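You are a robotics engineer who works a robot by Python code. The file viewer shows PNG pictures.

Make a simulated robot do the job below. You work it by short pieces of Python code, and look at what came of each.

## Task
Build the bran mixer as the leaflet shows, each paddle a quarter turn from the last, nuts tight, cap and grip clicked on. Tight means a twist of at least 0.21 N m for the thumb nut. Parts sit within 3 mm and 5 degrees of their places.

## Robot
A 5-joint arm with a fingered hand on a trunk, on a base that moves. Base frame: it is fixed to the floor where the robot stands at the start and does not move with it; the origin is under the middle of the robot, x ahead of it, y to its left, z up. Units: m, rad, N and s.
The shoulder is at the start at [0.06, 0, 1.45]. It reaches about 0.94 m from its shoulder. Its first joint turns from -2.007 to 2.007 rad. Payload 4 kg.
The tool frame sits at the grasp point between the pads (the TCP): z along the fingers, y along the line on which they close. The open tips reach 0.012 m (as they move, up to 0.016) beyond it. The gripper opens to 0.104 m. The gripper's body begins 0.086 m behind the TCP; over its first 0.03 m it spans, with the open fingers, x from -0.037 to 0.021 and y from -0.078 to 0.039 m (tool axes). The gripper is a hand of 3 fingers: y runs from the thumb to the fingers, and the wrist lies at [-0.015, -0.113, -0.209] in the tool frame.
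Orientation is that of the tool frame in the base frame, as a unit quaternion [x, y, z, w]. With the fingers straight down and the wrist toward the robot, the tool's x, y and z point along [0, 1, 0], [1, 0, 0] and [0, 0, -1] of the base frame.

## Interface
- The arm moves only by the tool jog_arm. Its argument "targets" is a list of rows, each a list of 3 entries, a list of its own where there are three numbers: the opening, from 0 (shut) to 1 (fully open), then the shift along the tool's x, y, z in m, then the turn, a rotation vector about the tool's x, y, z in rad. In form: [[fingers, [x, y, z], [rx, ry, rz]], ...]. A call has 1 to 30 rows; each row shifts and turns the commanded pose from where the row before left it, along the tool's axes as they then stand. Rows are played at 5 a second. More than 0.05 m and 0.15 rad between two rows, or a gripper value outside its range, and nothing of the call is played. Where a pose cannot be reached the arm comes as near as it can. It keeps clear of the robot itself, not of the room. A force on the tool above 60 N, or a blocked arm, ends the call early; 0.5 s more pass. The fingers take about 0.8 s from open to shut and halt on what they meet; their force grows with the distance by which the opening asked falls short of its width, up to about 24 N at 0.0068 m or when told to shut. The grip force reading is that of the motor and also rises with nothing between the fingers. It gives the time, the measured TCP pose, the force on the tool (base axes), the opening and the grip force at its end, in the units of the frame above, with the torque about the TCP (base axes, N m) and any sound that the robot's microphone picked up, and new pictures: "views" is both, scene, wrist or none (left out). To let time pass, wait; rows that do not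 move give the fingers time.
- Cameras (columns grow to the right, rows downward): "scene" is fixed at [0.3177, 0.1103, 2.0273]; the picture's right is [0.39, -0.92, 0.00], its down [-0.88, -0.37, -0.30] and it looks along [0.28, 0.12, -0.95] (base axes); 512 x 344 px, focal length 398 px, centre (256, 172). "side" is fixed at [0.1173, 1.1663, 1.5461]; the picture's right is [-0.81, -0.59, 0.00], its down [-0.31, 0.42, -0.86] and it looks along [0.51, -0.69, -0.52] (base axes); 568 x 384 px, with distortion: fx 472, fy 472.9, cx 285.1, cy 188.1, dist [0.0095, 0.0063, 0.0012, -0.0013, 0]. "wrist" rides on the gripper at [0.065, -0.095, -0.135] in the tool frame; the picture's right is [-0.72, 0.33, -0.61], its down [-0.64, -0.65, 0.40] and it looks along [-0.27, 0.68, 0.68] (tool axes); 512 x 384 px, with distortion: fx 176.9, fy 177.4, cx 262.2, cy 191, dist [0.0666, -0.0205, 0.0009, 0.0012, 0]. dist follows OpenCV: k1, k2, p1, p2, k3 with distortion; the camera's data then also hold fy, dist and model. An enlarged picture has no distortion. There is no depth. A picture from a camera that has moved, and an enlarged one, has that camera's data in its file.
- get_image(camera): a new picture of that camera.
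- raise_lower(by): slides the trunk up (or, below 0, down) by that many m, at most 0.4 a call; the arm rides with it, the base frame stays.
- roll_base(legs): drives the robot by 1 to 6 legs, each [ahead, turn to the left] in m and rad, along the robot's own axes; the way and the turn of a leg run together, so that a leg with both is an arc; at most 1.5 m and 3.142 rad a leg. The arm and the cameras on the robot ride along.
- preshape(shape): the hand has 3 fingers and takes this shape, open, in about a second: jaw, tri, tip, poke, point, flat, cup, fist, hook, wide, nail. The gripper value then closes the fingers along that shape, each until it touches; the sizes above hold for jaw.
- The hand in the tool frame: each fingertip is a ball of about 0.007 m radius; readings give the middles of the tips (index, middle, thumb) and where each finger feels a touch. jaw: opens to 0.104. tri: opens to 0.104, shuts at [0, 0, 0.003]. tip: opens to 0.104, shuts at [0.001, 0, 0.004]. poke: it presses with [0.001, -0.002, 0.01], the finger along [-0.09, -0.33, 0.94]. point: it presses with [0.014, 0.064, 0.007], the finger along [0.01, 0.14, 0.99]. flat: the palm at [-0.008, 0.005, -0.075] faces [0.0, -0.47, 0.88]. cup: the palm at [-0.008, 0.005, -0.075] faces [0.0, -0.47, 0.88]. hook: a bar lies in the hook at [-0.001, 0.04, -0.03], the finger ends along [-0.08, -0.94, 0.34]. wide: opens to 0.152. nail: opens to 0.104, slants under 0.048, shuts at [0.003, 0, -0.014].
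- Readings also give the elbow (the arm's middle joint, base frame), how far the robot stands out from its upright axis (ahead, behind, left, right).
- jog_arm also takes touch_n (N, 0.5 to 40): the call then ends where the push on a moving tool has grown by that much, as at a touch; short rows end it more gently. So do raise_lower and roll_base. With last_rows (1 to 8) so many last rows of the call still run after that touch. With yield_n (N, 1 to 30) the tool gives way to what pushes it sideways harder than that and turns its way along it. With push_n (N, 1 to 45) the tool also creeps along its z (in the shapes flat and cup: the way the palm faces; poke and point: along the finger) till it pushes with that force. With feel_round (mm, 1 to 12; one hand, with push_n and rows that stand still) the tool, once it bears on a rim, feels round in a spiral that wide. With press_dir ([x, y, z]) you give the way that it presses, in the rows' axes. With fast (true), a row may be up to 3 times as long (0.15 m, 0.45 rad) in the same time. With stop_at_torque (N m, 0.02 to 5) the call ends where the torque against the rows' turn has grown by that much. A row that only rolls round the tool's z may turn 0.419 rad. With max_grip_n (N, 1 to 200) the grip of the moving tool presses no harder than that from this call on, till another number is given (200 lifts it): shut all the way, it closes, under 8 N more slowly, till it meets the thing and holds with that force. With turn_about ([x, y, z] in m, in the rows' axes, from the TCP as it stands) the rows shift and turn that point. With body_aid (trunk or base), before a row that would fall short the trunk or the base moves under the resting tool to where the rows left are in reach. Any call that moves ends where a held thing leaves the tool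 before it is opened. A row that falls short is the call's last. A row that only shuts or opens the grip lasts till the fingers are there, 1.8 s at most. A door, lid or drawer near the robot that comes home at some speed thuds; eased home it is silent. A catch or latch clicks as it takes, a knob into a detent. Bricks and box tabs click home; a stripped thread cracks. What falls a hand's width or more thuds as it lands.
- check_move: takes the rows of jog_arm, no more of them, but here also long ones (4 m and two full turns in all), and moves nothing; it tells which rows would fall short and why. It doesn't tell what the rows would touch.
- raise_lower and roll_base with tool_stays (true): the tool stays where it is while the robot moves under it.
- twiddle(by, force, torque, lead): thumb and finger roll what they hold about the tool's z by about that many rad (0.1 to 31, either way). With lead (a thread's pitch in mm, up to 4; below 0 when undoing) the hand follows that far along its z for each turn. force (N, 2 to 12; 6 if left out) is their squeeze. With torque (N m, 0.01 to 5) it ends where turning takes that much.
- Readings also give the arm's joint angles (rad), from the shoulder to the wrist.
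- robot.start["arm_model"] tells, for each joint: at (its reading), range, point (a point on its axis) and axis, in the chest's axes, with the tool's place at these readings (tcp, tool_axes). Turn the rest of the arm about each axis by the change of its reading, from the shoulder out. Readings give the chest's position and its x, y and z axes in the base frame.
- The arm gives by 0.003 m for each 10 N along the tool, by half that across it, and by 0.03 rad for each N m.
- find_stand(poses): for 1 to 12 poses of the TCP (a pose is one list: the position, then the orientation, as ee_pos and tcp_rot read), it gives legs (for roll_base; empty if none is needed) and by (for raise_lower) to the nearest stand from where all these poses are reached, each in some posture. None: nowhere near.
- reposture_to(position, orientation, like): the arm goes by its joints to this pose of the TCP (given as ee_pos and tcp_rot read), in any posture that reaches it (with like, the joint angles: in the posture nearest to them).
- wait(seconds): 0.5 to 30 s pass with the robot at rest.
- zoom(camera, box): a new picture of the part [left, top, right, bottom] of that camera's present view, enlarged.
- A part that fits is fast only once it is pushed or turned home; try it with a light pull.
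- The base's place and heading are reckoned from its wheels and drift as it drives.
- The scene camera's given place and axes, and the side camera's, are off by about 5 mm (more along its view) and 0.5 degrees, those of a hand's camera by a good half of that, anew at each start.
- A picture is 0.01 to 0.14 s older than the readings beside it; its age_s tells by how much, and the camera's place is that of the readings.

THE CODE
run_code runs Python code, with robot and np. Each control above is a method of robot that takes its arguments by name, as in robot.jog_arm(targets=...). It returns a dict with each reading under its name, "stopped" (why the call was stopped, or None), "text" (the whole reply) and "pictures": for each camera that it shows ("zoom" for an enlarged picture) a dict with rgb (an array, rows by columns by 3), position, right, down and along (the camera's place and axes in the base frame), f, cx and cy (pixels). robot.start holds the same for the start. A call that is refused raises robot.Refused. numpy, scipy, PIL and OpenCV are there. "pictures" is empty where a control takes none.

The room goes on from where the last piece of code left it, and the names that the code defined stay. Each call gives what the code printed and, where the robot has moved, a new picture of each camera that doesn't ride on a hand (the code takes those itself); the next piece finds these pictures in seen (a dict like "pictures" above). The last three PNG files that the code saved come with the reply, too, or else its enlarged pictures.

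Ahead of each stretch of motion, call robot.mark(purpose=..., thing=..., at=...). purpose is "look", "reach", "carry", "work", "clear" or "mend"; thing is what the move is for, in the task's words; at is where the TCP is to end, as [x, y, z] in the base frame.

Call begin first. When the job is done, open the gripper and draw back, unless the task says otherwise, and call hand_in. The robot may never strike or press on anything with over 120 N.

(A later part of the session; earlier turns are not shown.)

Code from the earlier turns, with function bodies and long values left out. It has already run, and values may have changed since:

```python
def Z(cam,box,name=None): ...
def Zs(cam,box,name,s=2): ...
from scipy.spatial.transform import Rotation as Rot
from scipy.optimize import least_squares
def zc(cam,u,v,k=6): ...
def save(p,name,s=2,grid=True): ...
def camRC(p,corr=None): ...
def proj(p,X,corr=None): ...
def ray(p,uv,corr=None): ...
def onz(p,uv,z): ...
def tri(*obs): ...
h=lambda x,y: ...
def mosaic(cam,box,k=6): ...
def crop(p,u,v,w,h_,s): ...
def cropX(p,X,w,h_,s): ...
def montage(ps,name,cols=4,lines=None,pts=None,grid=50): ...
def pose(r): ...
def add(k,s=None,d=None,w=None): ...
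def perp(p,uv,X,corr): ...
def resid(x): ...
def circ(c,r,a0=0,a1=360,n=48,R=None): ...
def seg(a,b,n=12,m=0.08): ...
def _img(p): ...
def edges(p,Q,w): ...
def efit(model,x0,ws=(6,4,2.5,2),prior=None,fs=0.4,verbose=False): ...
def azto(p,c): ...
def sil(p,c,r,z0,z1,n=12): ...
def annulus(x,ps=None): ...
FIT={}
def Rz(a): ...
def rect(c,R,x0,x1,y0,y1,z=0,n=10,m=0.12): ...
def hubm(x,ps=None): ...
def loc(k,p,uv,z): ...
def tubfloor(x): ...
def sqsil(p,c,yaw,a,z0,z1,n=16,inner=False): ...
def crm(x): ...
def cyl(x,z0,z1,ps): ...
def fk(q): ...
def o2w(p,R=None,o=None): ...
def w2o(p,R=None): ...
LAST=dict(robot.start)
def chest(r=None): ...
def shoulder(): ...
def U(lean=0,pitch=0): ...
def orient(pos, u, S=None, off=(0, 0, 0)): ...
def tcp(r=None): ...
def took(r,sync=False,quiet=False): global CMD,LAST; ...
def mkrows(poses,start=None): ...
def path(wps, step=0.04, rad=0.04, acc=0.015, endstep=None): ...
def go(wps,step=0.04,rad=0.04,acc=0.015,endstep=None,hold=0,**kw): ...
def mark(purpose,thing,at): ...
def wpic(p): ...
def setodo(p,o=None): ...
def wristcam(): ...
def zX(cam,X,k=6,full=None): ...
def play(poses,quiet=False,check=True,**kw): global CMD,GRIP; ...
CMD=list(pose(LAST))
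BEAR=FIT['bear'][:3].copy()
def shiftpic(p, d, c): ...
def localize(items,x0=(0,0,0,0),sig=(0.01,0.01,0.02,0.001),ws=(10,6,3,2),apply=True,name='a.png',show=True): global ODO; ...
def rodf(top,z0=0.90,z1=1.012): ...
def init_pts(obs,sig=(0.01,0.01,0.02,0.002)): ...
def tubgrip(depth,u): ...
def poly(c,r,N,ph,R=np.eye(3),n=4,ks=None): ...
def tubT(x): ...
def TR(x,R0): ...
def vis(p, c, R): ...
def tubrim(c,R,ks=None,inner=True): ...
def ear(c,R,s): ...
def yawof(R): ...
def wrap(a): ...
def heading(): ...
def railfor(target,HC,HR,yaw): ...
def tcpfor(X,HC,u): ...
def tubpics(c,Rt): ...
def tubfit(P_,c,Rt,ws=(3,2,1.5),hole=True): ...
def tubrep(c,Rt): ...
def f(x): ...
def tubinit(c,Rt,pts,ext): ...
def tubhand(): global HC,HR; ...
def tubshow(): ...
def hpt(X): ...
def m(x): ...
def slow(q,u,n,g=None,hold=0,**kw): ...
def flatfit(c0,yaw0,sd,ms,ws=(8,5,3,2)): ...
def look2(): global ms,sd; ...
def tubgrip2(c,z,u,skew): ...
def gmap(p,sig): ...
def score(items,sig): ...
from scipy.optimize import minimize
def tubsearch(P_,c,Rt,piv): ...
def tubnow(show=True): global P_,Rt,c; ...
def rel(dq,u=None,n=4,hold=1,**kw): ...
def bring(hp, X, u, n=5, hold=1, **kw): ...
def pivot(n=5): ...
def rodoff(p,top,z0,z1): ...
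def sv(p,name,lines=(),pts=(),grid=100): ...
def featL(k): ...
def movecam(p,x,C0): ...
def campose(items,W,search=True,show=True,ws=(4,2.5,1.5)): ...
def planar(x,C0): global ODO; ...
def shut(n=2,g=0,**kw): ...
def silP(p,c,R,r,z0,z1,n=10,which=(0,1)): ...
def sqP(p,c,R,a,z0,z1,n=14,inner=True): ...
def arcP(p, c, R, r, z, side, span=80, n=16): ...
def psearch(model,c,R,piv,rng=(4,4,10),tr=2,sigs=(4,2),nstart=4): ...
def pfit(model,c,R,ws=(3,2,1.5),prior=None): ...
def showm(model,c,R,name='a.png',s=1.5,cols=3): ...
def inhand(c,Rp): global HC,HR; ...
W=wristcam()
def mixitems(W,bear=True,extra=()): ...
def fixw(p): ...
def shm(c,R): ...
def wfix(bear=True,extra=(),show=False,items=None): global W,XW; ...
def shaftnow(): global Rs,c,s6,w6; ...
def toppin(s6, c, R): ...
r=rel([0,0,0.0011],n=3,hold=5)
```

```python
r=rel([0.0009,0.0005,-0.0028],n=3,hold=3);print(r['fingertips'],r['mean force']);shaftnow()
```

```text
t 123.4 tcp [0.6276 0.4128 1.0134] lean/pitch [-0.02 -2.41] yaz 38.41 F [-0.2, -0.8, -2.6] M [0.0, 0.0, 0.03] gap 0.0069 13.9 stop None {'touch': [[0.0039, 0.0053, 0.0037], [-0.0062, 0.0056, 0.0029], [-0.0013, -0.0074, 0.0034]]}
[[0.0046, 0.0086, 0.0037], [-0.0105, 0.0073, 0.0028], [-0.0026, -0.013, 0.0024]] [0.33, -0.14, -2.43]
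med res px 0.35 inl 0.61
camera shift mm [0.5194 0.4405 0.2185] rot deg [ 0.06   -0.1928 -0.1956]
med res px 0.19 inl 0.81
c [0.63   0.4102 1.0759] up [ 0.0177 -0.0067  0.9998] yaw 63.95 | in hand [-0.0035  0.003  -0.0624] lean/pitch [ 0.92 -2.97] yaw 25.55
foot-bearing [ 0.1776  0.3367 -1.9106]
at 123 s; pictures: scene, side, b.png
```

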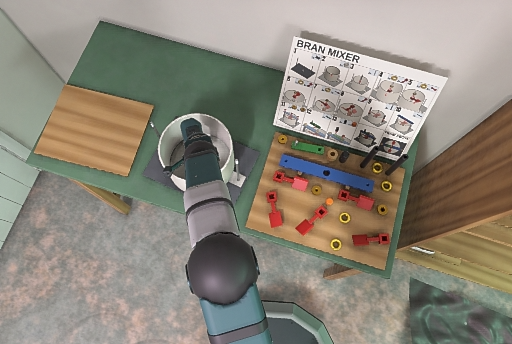

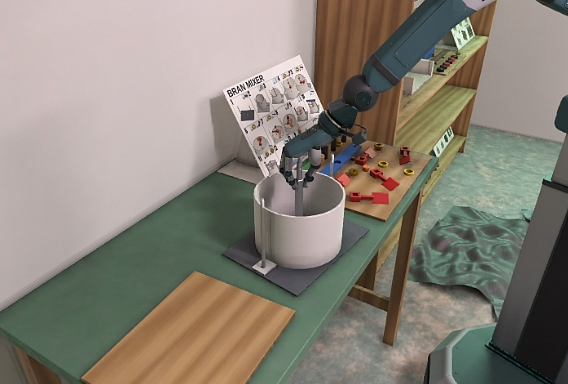

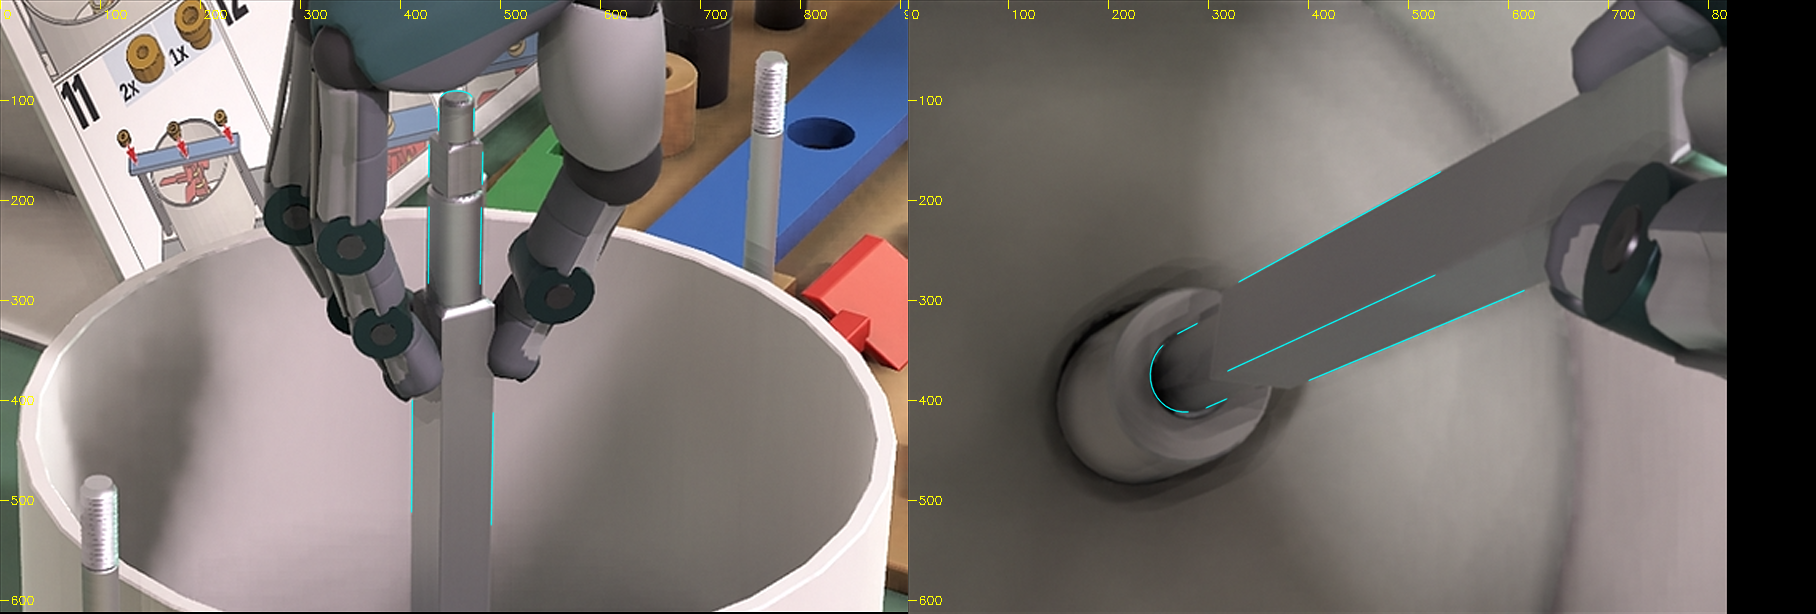

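```python
pc,Rc=o2w(*CMD)
r=go([(pc+[-0.002,0.0008,-0.006],None,0),(pc+[-0.002,0.0008,-0.027],None,0)],step=0.004,acc=0.004,touch_n=4,rad=0.003);print(r['stopped'],r['fingertips'])
p,R=tcp();s6=zX('side',p+[0,0,0.01],6);sv(crop(s6,284,192,568,384,1.6),'a.png',pts=[BEAR+[0,0,0.171]])
```

```text
t 125.6 tcp [0.6258 0.4131 0.9891] lean/pitch [-0.22 -2.56] yaz 38.3 F [0.4, 0.3, -2.2] M [0.03, -0.01, 0.01] gap 0.0063 13.4 stop stopped in row 7: the force on the tool changed by as much as was asked; the commanded pose now lies on the row's line, as far along as the tool got {'touch': [[0.0061, 0.0052, 0.0044], [-0.005, 0.0031, 0.0034], [0.0013, -0.0082, 0.0028]]}
stopped in row 7: the force on the tool changed by as much as was asked; the commanded pose now lies on the row's line, as far along as the tool got [[0.0079, 0.0093, 0.004], [-0.0119, 0.0055, 0.0026], [0.0005, -0.0136, 0.0018]]
at 126 s; pictures: scene, side, a.png
```

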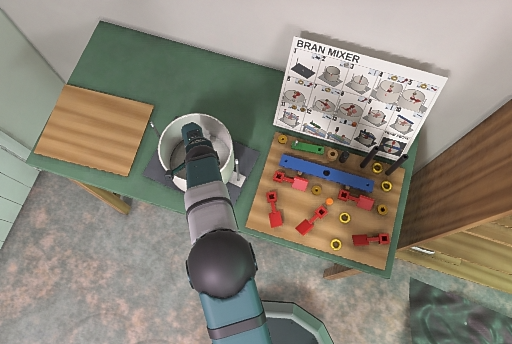

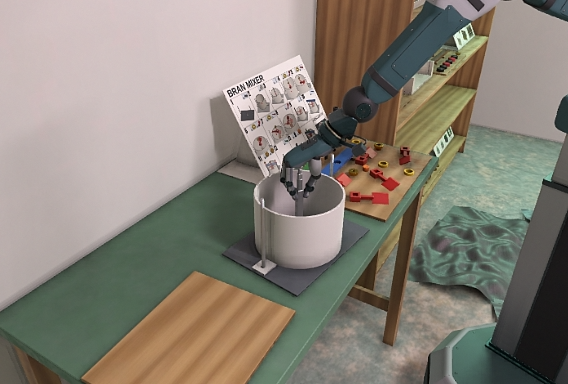

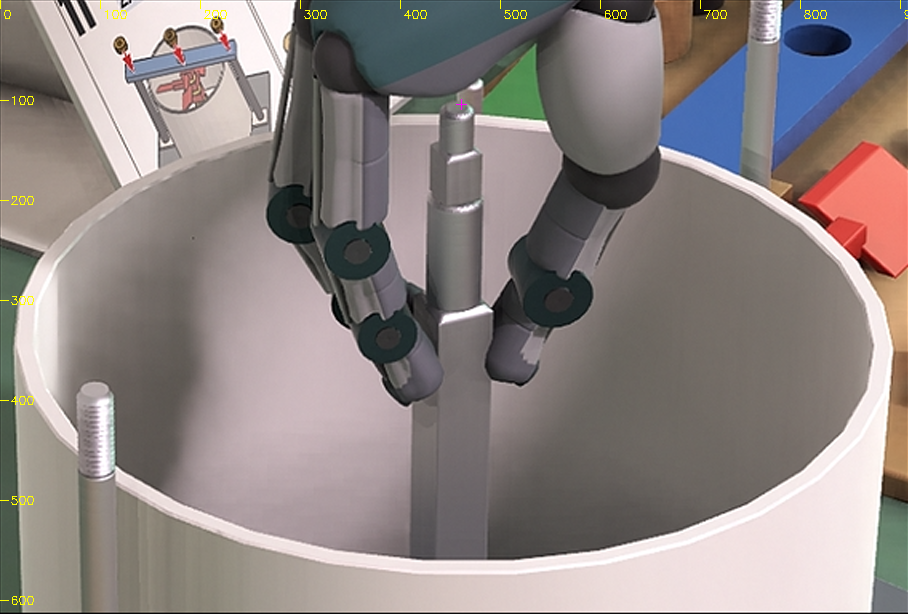

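```python
mark('clear','shaft',tcp()[0])
r=robot.preshape(shape='tip');took(r);GRIP=1.0;print(r['text'])
def shaftm(ps,z0=-0.11):
    def m(c,R):
        out=[]
        for q in ps:
            L=silP(q,c,R,0.004,-0.002,-0.009,6)+silP(q,c,R,0.006,-0.026,-0.05,12)+[arcP(q,c,R,0.0035,0,-1)]+sqP(q,c,R,0.0045,-0.012,-0.022,6,True)+sqP(q,c,R,0.007,-0.056,z0,20,True)
            out+=[(q,Q) for Q in L]
        return out
    return m
PIV=BEAR-[0,0,0.013]
def shpose(x):
    up=np.array([x[0],x[1],1.]);up/=np.linalg.norm(up);R=Rot.from_rotvec(np.cross([0,0,1],up)).as_matrix()@Rz(x[2]);return PIV+up*(x[3]-PIV[2]),R
def shfit(m,x0,yawrng=45,tr=0.03,show=True,name='a.png'):
    def sc(x,sig):
        d={}
        for p,Q in m(*shpose(x)):d.setdefault(id(p),[p,[]])[1].append(Q)
        return score([(p,np.concatenate(Q),1) for p,Q in d.values()],sig)
    ts=np.linspace(-tr,tr,13) if tr else [0]
    G=sorted([(sc([x0[0]+a,x0[1]+b,x0[2],x0[3]],2.5),a,b) for a in ts for b in ts],reverse=True);best=None
    for _,a,b in G[:3]:
        Y=sorted([(sc([x0[0]+a,x0[1]+b,x0[2]+y,x0[3]],1.5),y) for y in np.radians(np.arange(-yawrng,yawrng+.1,3))],reverse=True)
        for _,y in Y[:3]:
            v=minimize(lambda v:-sc([v[0]*.005,v[1]*.005,v[2]*.05,x0[3]],1),[(x0[0]+a)/.005,(x0[1]+b)/.005,(x0[2]+y)/.05],method='Nelder-Mead',options=dict(maxfev=120,initial_simplex=np.array([(x0[0]+a)/.005,(x0[1]+b)/.005,(x0[2]+y)/.05])+np.vstack([np.zeros(3),np.eye(3)*.7])))
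            if best is None or v.fun<best.fun:best=v
    x=np.array([best.x[0]*.005,best.x[1]*.005,best.x[2]*.05,x0[3]])
    x=efit(lambda x:m(*shpose(x)),x,ws=(2,1.5),verbose=True,prior=lambda x:(x[3]-x0[3])/0.0005)
    c,R=shpose(x);print('shaft top',c,'off mm',(c-BEAR)[:2]*1000,'tilt deg',np.degrees(x[:2]).round(2),'yaw',np.degrees(x[2]).round(2))
    if show:showm(m,c,R,name,s=1.6)
    return x
p,R=tcp();wfix(extra=['nut1']);w6=fixw(zX('wrist',BEAR+[0,0,0.11],3,W));s6=zX('side',BEAR+[0,0,0.135],6)
SX=shfit(shaftm([s6,w6]),[0,0,np.radians(58),1.052])
```

```text
t 126.5 tcp [0.6258 0.4132 0.989 ] lean/pitch [-0.27 -2.67] yaz 38.4 F [0.1, -0.2, -0.3] M [0.0, 0.02, 0.02] gap 0.0977 0.1 stop None {}
t: 126.5
ee_pos: [0.6243, 0.4136, 0.9907]
tcp_rot: [0.435, 0.9, 0.022, 0.008]
ft_force: [0.1, -0.2, -0.3]
moment: [0.0, 0.02, 0.02]
finger_gap: 0.0977
finger_force: 0.1
shape: tip
fingertips: [[0.0012, 0.0582, 0.0025], [-0.0084, -0.0034, -0.0437], [0.0009, -0.0552, 0.0031]]
joint angles: [0.709, 1.035, 0.0, 1.426, 0.0, -0.012, 0.005]
elbow: [0.3393, 0.1687, 1.4494]
trunk travel left (down, up): [-0.819, 0.171]
robot x, y, heading: [0.0825, -0.0829, 1.381]
stands out: [0.646, 0.286, 0.326, 0.482]
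chest position: [0.0861, -0.0856, 1.3055]
chest axes: [[0.1891, 0.982, 0.0], [-0.982, 0.1891, 0.0], [0.0, 0.0, 1.0]]
med res px 0.32 inl 0.65
camera shift mm [-0.3811 -0.3731 -0.0531] rot deg [ 0.0413 -0.0664 -0.0017]
med res px 0.19 inl 0.81
shaft top [0.6217 0.4146 1.0523] off mm [-4.7126  3.3718] tilt deg [-1.46  1.05] yaw 49.27
at 126 s; pictures: scene, side, a.png
```

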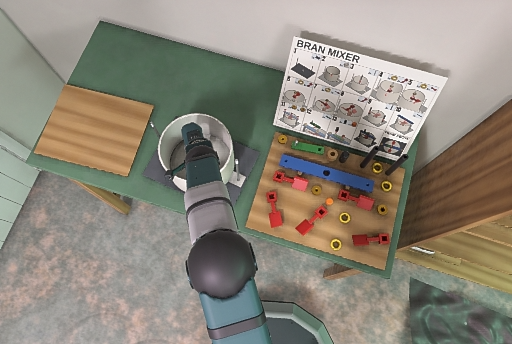

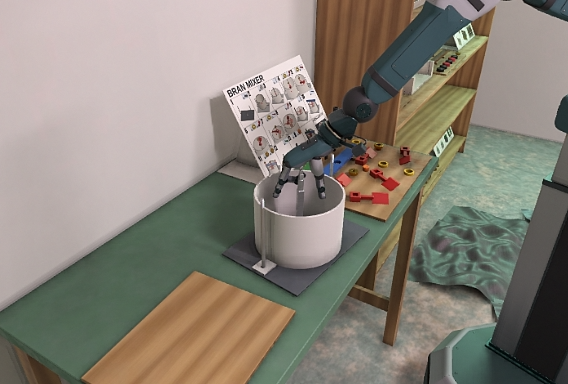

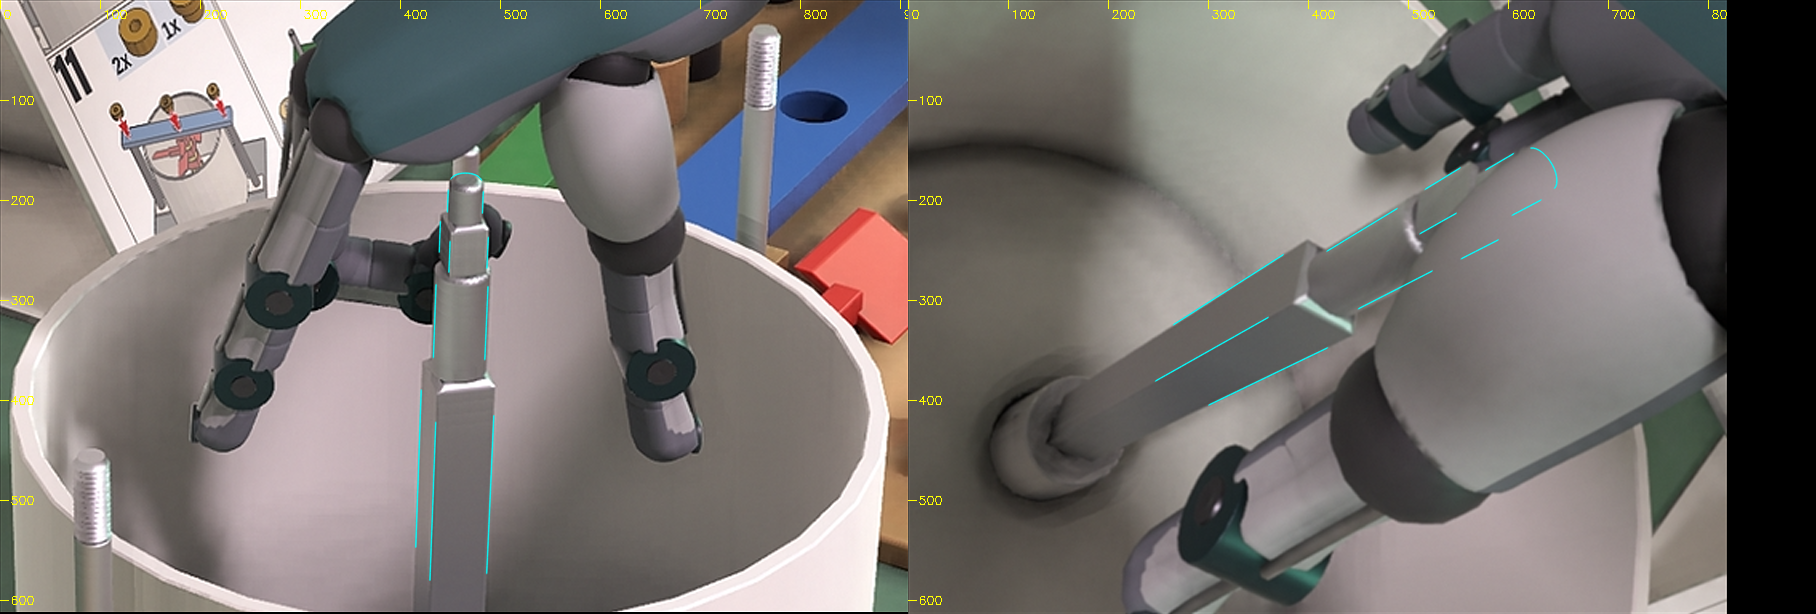

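```python
pc,Rc=o2w(*CMD);xh=Rc[:,0]
TIP=np.array([0.001,0,0.0035])
g=tcpfor(np.array([BEAR[0],BEAR[1],1.0490]),TIP,U())
mark('reach','shaft',g)
r=go([(pc-0.005*xh+[0,0,0.01],U(),1.0),(g-0.005*xh-[0,0,0.008],U(),0.4),(g,U(),0.25)],step=0.02,acc=0.008,rad=0.01,hold=2);print(r['fingertips'])
def shaftlook(x0,yawrng=20,tr=0.03,scene=False,name='a.png'):
    global SX
    wfix(bear=False,extra=['nut1']);ps=[zX('side',BEAR+[0,0,0.135],6),fixw(zX('wrist',BEAR+[0,0,0.125],4,W))]
    if scene:ps.append(zX('scene',BEAR+[0,0,0.12],6))
    SX=shfit(shaftm(ps),x0,yawrng,tr,name=name);return SX
shaftlook([0,0,SX[2],1.052])
```

```text
t 128.4 tcp [0.627  0.411  1.0504] lean/pitch [ 0.   -0.26] yaz 38.2 F [0.9, -0.6, -0.3] M [-0.01, -0.01, 0.01] gap 0.03 8.0 stop None {}
[[-0.0003, 0.0211, 0.0045], [-0.0093, -0.0045, -0.0466], [0.0001, -0.0222, 0.0023]]
med res px 0.45 inl 0.61
camera shift mm [1.6945 0.399  0.085 ] rot deg [ 0.0624 -0.0524 -0.0395]
med res px 0.25 inl 0.77
shaft top [0.6269 0.411  1.0523] off mm [ 0.5416 -0.2187] tilt deg [ 0.17 -0.07] yaw 49.05
at 128 s; pictures: scene, side, a.png
```

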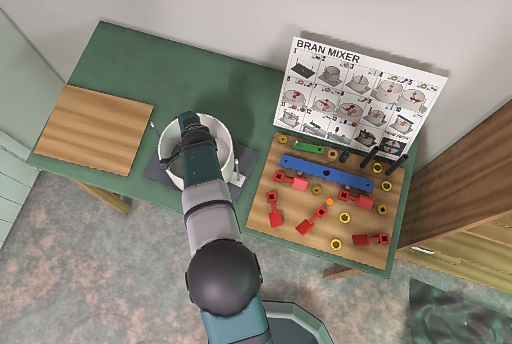

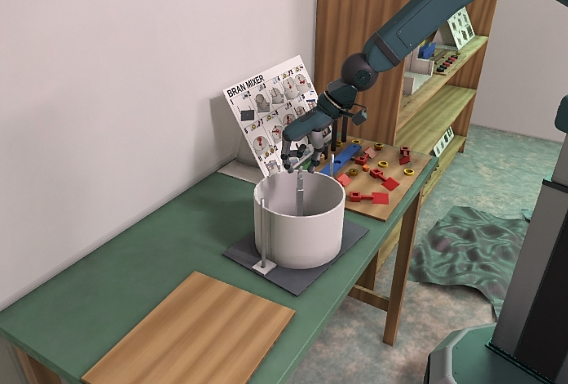

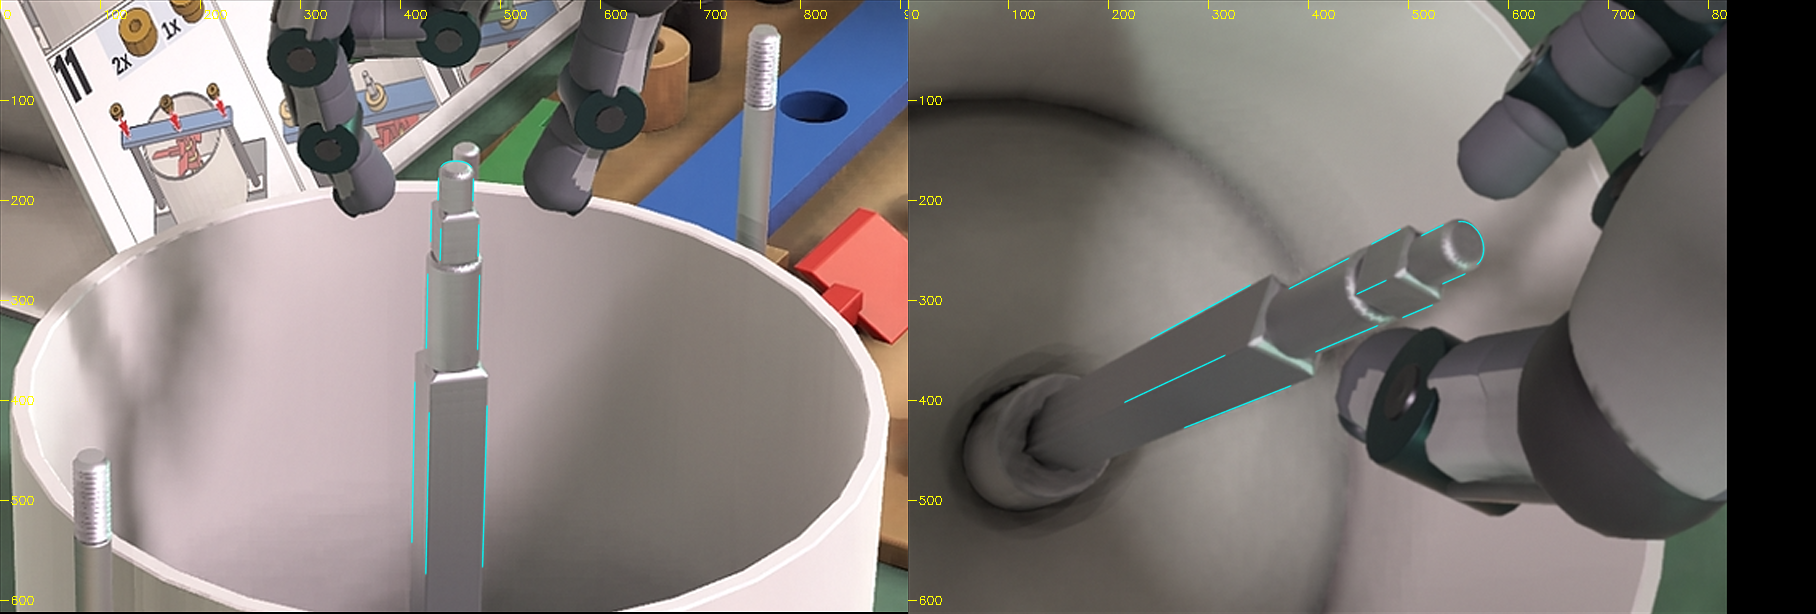

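```python
def yazof(R): return np.arctan2(R[1,1],R[0,1])
def leanfor(X,hp,yaz,pitch=0):
    return least_squares(lambda l:wrap(yazof(orient(X,U(l[0],pitch),None,hp))-yaz),[0.]).x[0]
TRAYZ=0.8572
def padplan(k,lx=0.030,sgn=1):
    x=FIT[k];X=x[:3]+Rz(x[3])@[lx,0,0];X[2]=TRAYZ+0.0088
    l=leanfor(X,TIP,x[3]+sgn*np.pi/2);u=U(l);R=orient(X,u,None,TIP);p=X-R@TIP
    hc=R.T@(x[:3]-p);hr=R.T@Rz(x[3]);R2=orient(np.array([BEAR[0],BEAR[1],1.01]),u,None,hc)
    print(k,'lean',round(l,1),'tcp',p,'arrival dir',np.degrees(yawof(R2@hr)).round(1));return p,u,hc,hr,yawof(R2@hr)
for k in('P1','P4'):pl=padplan(k)
pl=padplan('P1');want=wrap((pl[4]-SX[2])*4)/4;print('turn by',np.degrees(want))
mark('work','shaft',tcp()[0])
r=rel([0,0,0.0012],n=1,hold=0,g=0.15)
r=robot.twiddle(by=float(-want),force=4);took(r);print(r['text'])
shaftlook([0,0,SX[2]+want,1.052],yawrng=30)
```

```text
P1 lean -7.7 tcp [0.6769 0.142  0.8693] arrival dir -64.8
P4 lean 5.5 tcp [ 0.6976 -0.0592  0.8696] arrival dir -46.3
P1 lean -7.7 tcp [0.6769 0.142  0.8693] arrival dir -64.8
turn by -23.859567477767463
t 129.1 tcp [0.6265 0.4093 1.0535] lean/pitch [-0.05 -0.36] yaz 38.2 F [-0.4, -0.4, 0.7] M [-0.01, -0.01, 0.03] gap 0.0187 6.3 stop None {}
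t 133.6 tcp [0.6265 0.4094 1.0535] lean/pitch [-0.05 -0.36] yaz 38.2 F [0.3, -0.3, 0.2] M [-0.03, 0.0, 0.03] gap 0.0001 4.2 stop the wrist has no room to roll {'touch': [[0.0018, -0.0002, 0.0048], None, [0.0006, -0.0069, 0.0037]]}
t: 133.6
ee_pos: [0.625, 0.4098, 1.0552]
tcp_rot: [0.437, 0.9, 0.003, 0.001]
ft_force: [0.3, -0.3, 0.2]
mean force: [0.37, 0.15, 0.49]
moment: [-0.03, 0.0, 0.03]
finger_gap: 0.0001
finger_force: 4.2
shape: tip
fingertips: [[0.001, 0.0044, 0.0053], [-0.0095, -0.0043, -0.055], [0.0003, -0.0138, 0.0031]]
touch: [[0.0018, -0.0002, 0.0048], -, [0.0006, -0.0069, 0.0037]]
joint angles: [0.712, 0.908, 0.0, 1.436, 0.0, 0.147, 0.0]
elbow: [0.3245, 0.153, 1.4842]
trunk travel left (down, up): [-0.819, 0.171]
robot x, y, heading: [0.0825, -0.0829, 1.381]
stands out: [0.631, 0.286, 0.326, 0.479]
chest position: [0.0862, -0.0856, 1.3055]
chest axes: [[0.1891, 0.982, 0.0], [-0.982, 0.1891, 0.0], [0.0001, 0.0, 1.0]]
fingers rolled: 0.0
strokes: 0
stopped: the wrist has no room to roll
med res px 0.44 inl 0.61
camera shift mm [ 0.5122 -0.1663 -0.7803] rot deg [-0.0573 -0.0486  0.0812]
med res px 0.16 inl 0.75
shaft top [0.623 0.409 1.052] off mm [-3.3394 -2.1784] tilt deg [-1.04 -0.68] yaw 54.0
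at 134 s; pictures: scene, side, a.png
```

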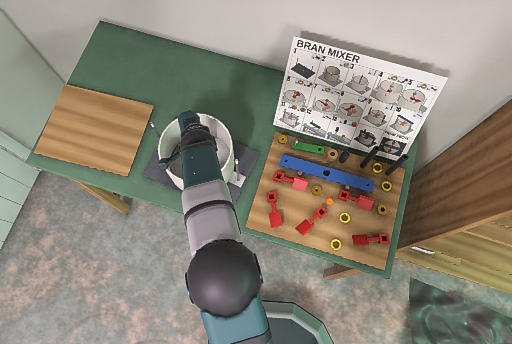

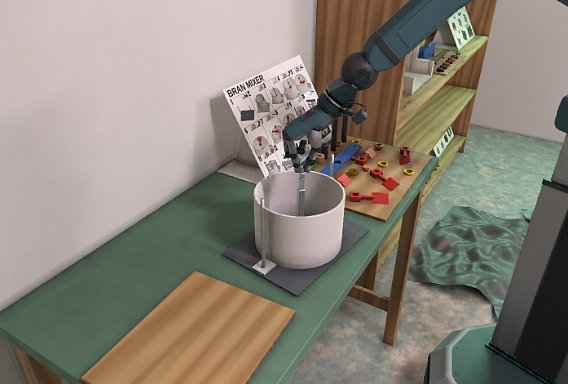

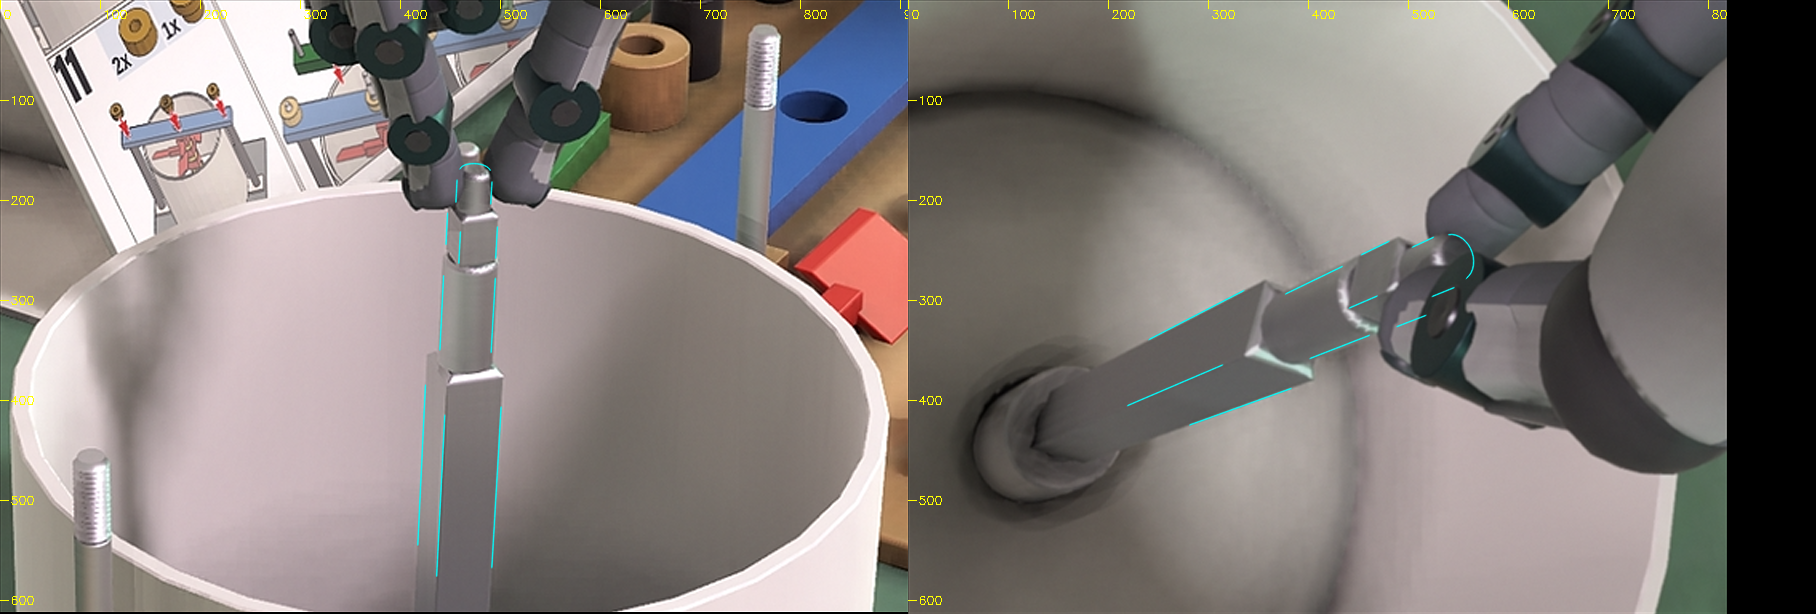

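```python
def stroke(X,hp,yaz1,g=0,step=0.09,dz=0,hold=1,pitch=0,**kw):
    # turn the pinch about the upright through X (tool point hp stays there) by leaning the hand
    pc,Rc=o2w(*CMD);u0=Rc.T@[0,0,-1.];l0=np.degrees(np.arctan2(u0[0],u0[2]));l1=leanfor(X,hp,yaz1,pitch)
    n=int(np.ceil(np.radians(abs(l1-l0))*1.66*1.3/step))+1;X0=pc+Rc@hp;ps=[]
    for t in np.linspace(0,1,n+1)[1:]:
        s=0.6*(3*t*t-2*t**3)+0.4*t;u=U(l0+(l1-l0)*s,pitch);Y=X0+(X-X0)*min(1,3*t)+[0,0,dz*s];R=orient(Y,u,None,hp);ps.append((g,Y-R@hp,R))
    return play(ps+[ps[-1]]*hold,**kw)
CMD=list(pose(LAST));GRIP=0
hpP=np.array([0.001,-0.003,0.004]);p,R=tcp()
want=wrap((pl[4]-SX[2])*4)/4;print(np.degrees(want))
r=stroke(np.array([BEAR[0],BEAR[1],1.0492]),hpP,yazof(R)+want,max_grip_n=5);print(r['fingertips'])
shaftlook([0,0,SX[2]+want,1.052],yawrng=20)
```

```text
-28.801911554407614
t 136.3 tcp [0.6294 0.4092 1.0518] lean/pitch [-22.61   0.26] yaz 9.48 F [0.2, -0.1, 0.5] M [-0.03, 0.0, 0.01] gap 0.0012 4.9 stop None {'touch': [[0.0021, 0.0005, 0.0045], None, [0.0008, -0.0075, 0.0036]]}
[[0.001, 0.0056, 0.0038], [-0.0095, -0.0034, -0.057], [-0.0007, -0.0128, 0.0032]]
med res px 0.41 inl 0.62
camera shift mm [ 0.374  -0.1323  0.2706] rot deg [-0.1779  0.0533 -0.0384]
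med res px 0.51 inl 0.61
shaft top [0.6258 0.4122 1.052 ] off mm [-0.5482  0.982 ] tilt deg [-0.17  0.31] yaw 34.12
at 136 s; pictures: scene, side, a.png
```

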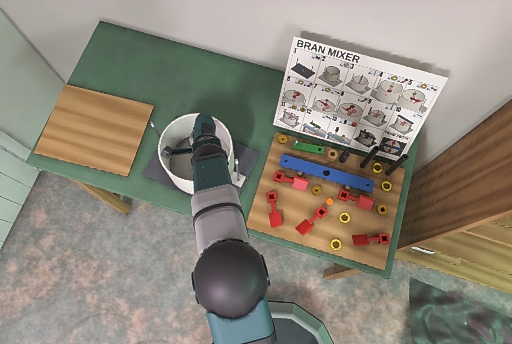

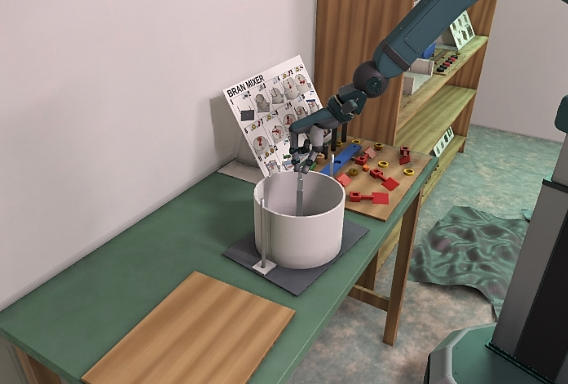

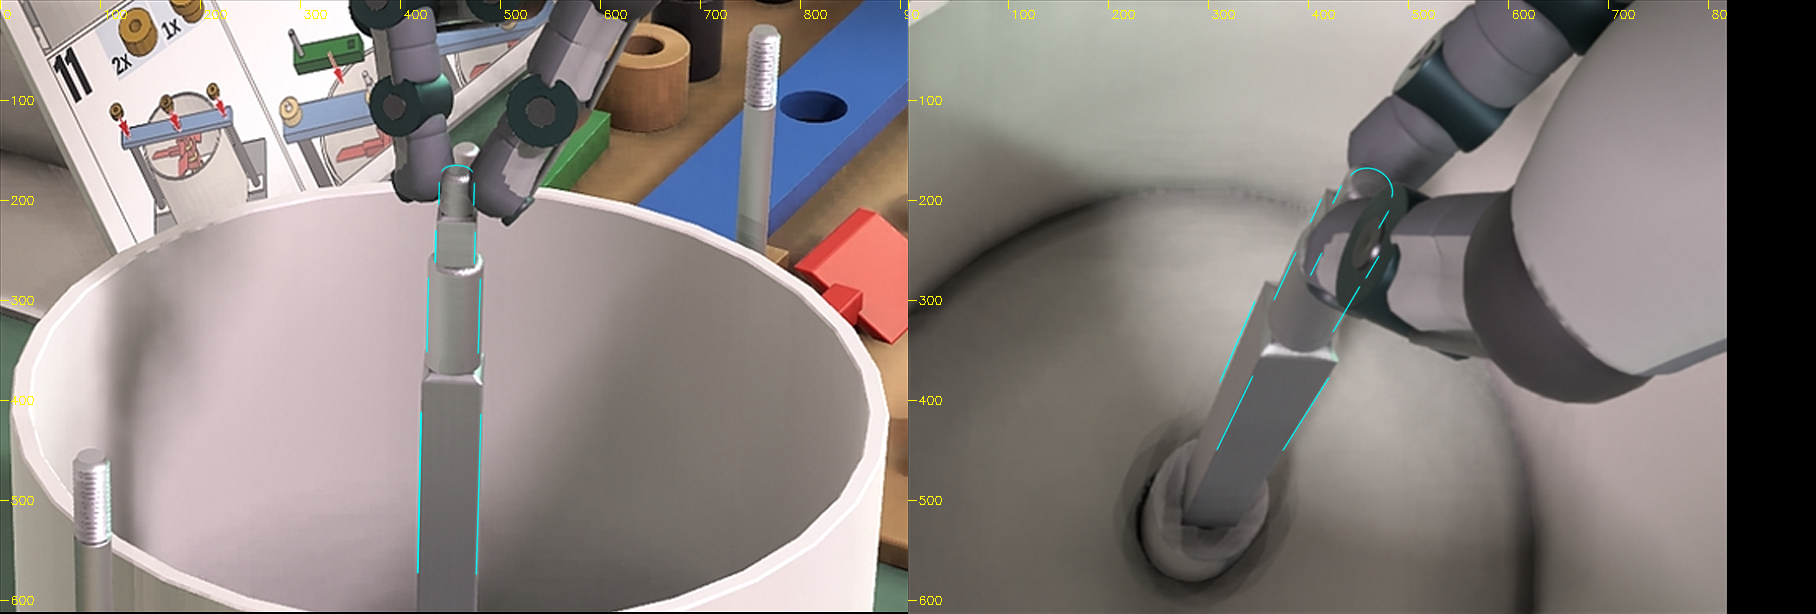

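```python
p,R=o2w(*CMD);want=wrap((pl[4]-SX[2])*4)/4;print(np.degrees(want))
r=stroke(np.array([BEAR[0],BEAR[1],1.0492]),hpP,yazof(R)+want*1.15)
r=shut(1,g=0.2)
shaftlook([0,0,SX[2]+want,1.052],yawrng=15)
```

```text
-8.924869132402467
t 138.4 tcp [0.6286 0.409  1.0512] lean/pitch [-34.54   0.06] yaz -0.74 F [0.6, -3.1, 0.0] M [-0.03, 0.02, 0.04] gap 0.0004 5.3 stop None {'touch': [[0.0039, -0.0022, 0.0049], None, [0.0033, -0.0049, 0.0039]]}
t 139.4 tcp [0.6287 0.4106 1.0526] lean/pitch [-34.64   0.12] yaz -0.64 F [-0.2, 0.6, 0.2] M [-0.01, 0.01, -0.01] gap 0.0211 0.2 stop None {}
med res px 0.2 inl 0.7
camera shift mm [ 0.1476  0.4761 -0.3405] rot deg [ 0.1002 -0.233  -0.0701]
med res px 0.19 inl 0.79
shaft top [0.6274 0.4103 1.0515] off mm [ 1.0257 -0.9014] tilt deg [ 0.32 -0.28] yaw 29.76
at 139 s; pictures: scene, side, a.png
```

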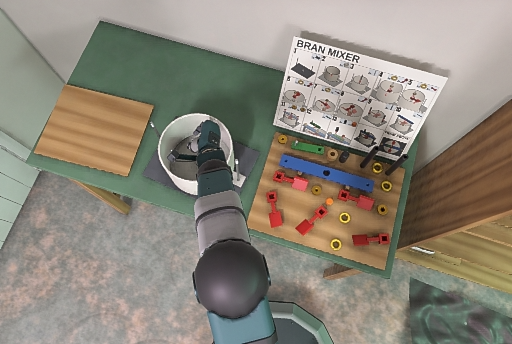

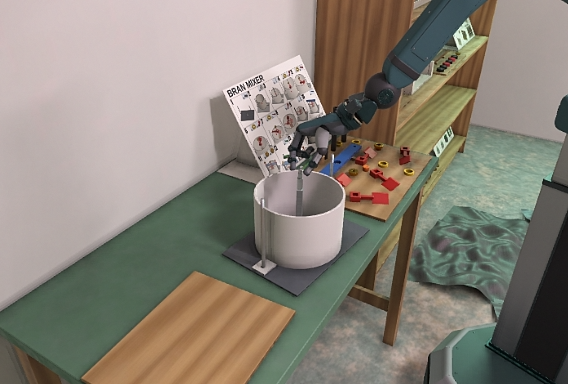

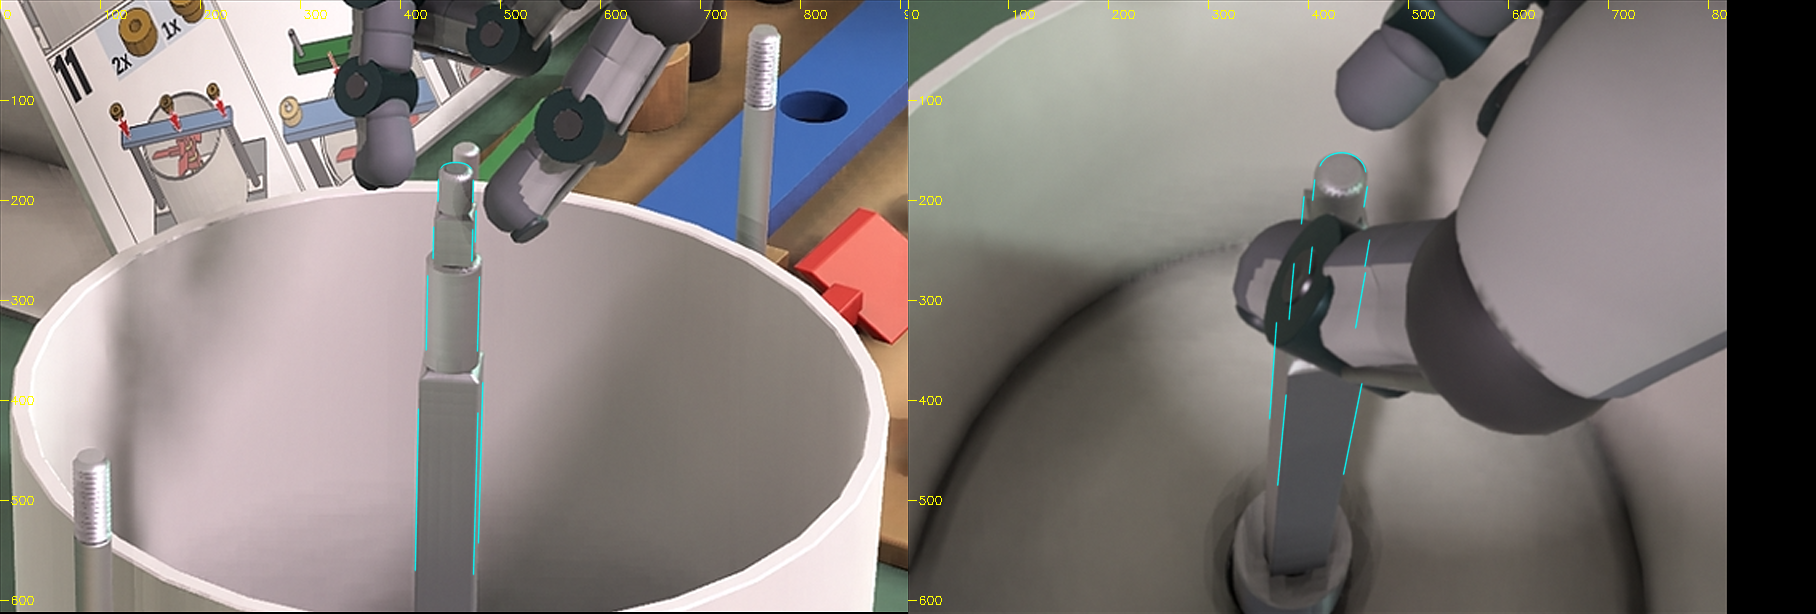

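```python
def padgrip(k,lx=0.030,sgn=1,dyaw=0,h=0.0090):
    x=FIT[k];X=x[:3]+Rz(x[3])@[lx,0,0];X[2]=TRAYZ+h
    l=leanfor(X,TIP,x[3]+sgn*np.pi/2+np.radians(dyaw));u=U(l);R=orient(X,u,None,TIP);return X-R@TIP,u
g,u1=padgrip('P1',dyaw=4.5);print(g,u1)
mark('reach','paddle 1',g);pc,Rc=o2w(*CMD)
r=go([(pc+[0,0,0.03],U(-28),0.2),(np.array([g[0],g[1]+0.02,1.08]),u1,0.18),(g+[0,0,0.06],u1,0.18),(g,u1,0.18)],step=0.04,acc=0.012,endstep=0.006,rad=0.05,hold=1)
p,R=tcp();W=wristcam();w=zX('wrist',p,4,W);s=zX('side',p,6)
montage([crop(w,256,192,512,384,1.6),crop(s,284,192,568,384,1.6)],'a.png',cols=2,lines=featL('P1'))
```

```text
[0.677  0.1422 0.8696] [-0.0775  0.      0.997 ]
t 143.2 tcp [0.6763 0.1425 0.8708] lean/pitch [-4.21 -0.17] yaz 9.0 F [-0.3, 0.5, 2.6] M [-0.05, 0.1, -0.02] gap 0.0198 0.0 stop None {'touch': [None, None, [-0.0045, -0.0181, 0.0104]]}
at 143 s; pictures: scene, side, a.png
```

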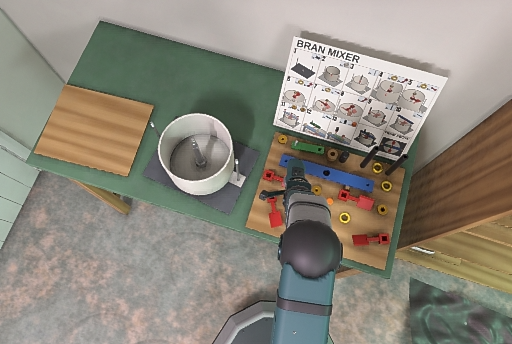

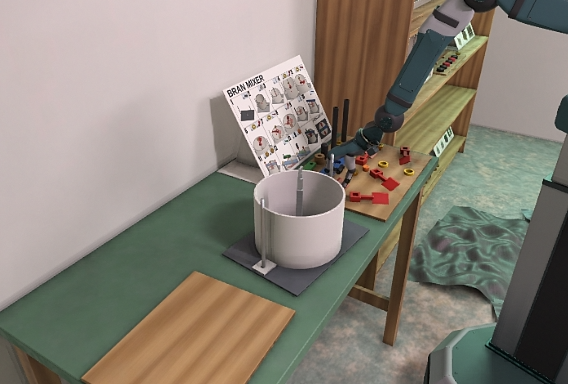

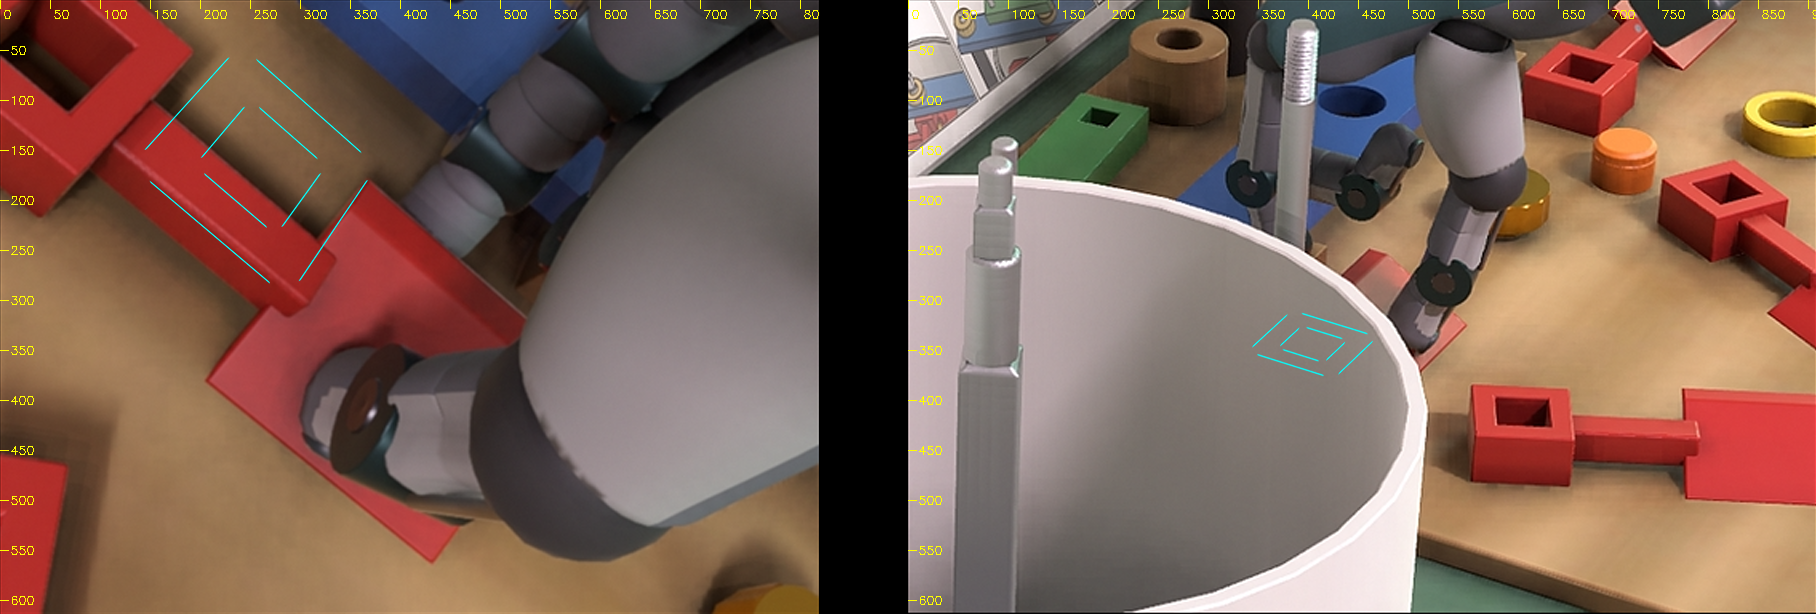

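```python
KS=['nut1','nut2','bush','ring1','ring2','ring3','ring4','P1','P2','P3','P4','P5','brL','brC','brR','crank','sl1','sl2']
ALLL=sum([featL(k) for k in KS],[])
a=zc('scene',290,175,4);b=zc('side',360,175,4)
montage([crop(a,256,172,512,344,1.7),crop(b,284,192,568,384,1.5)],'a.png',cols=2,lines=ALLL)
sv(crop(W,256,192,512,384,2.2),'b.png',lines=ALLL)
print(LAST['text'])
```

```text
t: 143.2
ee_pos: [0.6748, 0.1429, 0.8725]
tcp_rot: [0.649, 0.76, 0.025, -0.027]
ft_force: [-0.3, 0.5, 2.6]
moment: [-0.05, 0.1, -0.02]
finger_gap: 0.0198
finger_force: 0.0
shape: tip
fingertips: [[-0.0001, 0.0175, 0.0041], [-0.0091, -0.0027, -0.0472], [0.0003, -0.0182, 0.0024]]
touch: [-, -, [-0.0045, -0.0181, 0.0104]]
joint angles: [1.129, 1.182, 0.0, 1.604, 0.0, -0.295, 0.119]
elbow: [0.4156, 0.0558, 1.4022]
joints allow a turn about the tool's z of: [0.0, 0.0]
trunk travel left (down, up): [-0.819, 0.171]
robot x, y, heading: [0.0825, -0.0829, 1.381]
stands out: [0.366, 0.286, 0.326, 0.586]
chest position: [0.0867, -0.0853, 1.306]
chest axes: [[0.1891, 0.9819, 0.0002], [-0.9819, 0.1891, -0.0002], [-0.0002, -0.0001, 1.0]]
at 143 s; pictures: a.png, b.png
```

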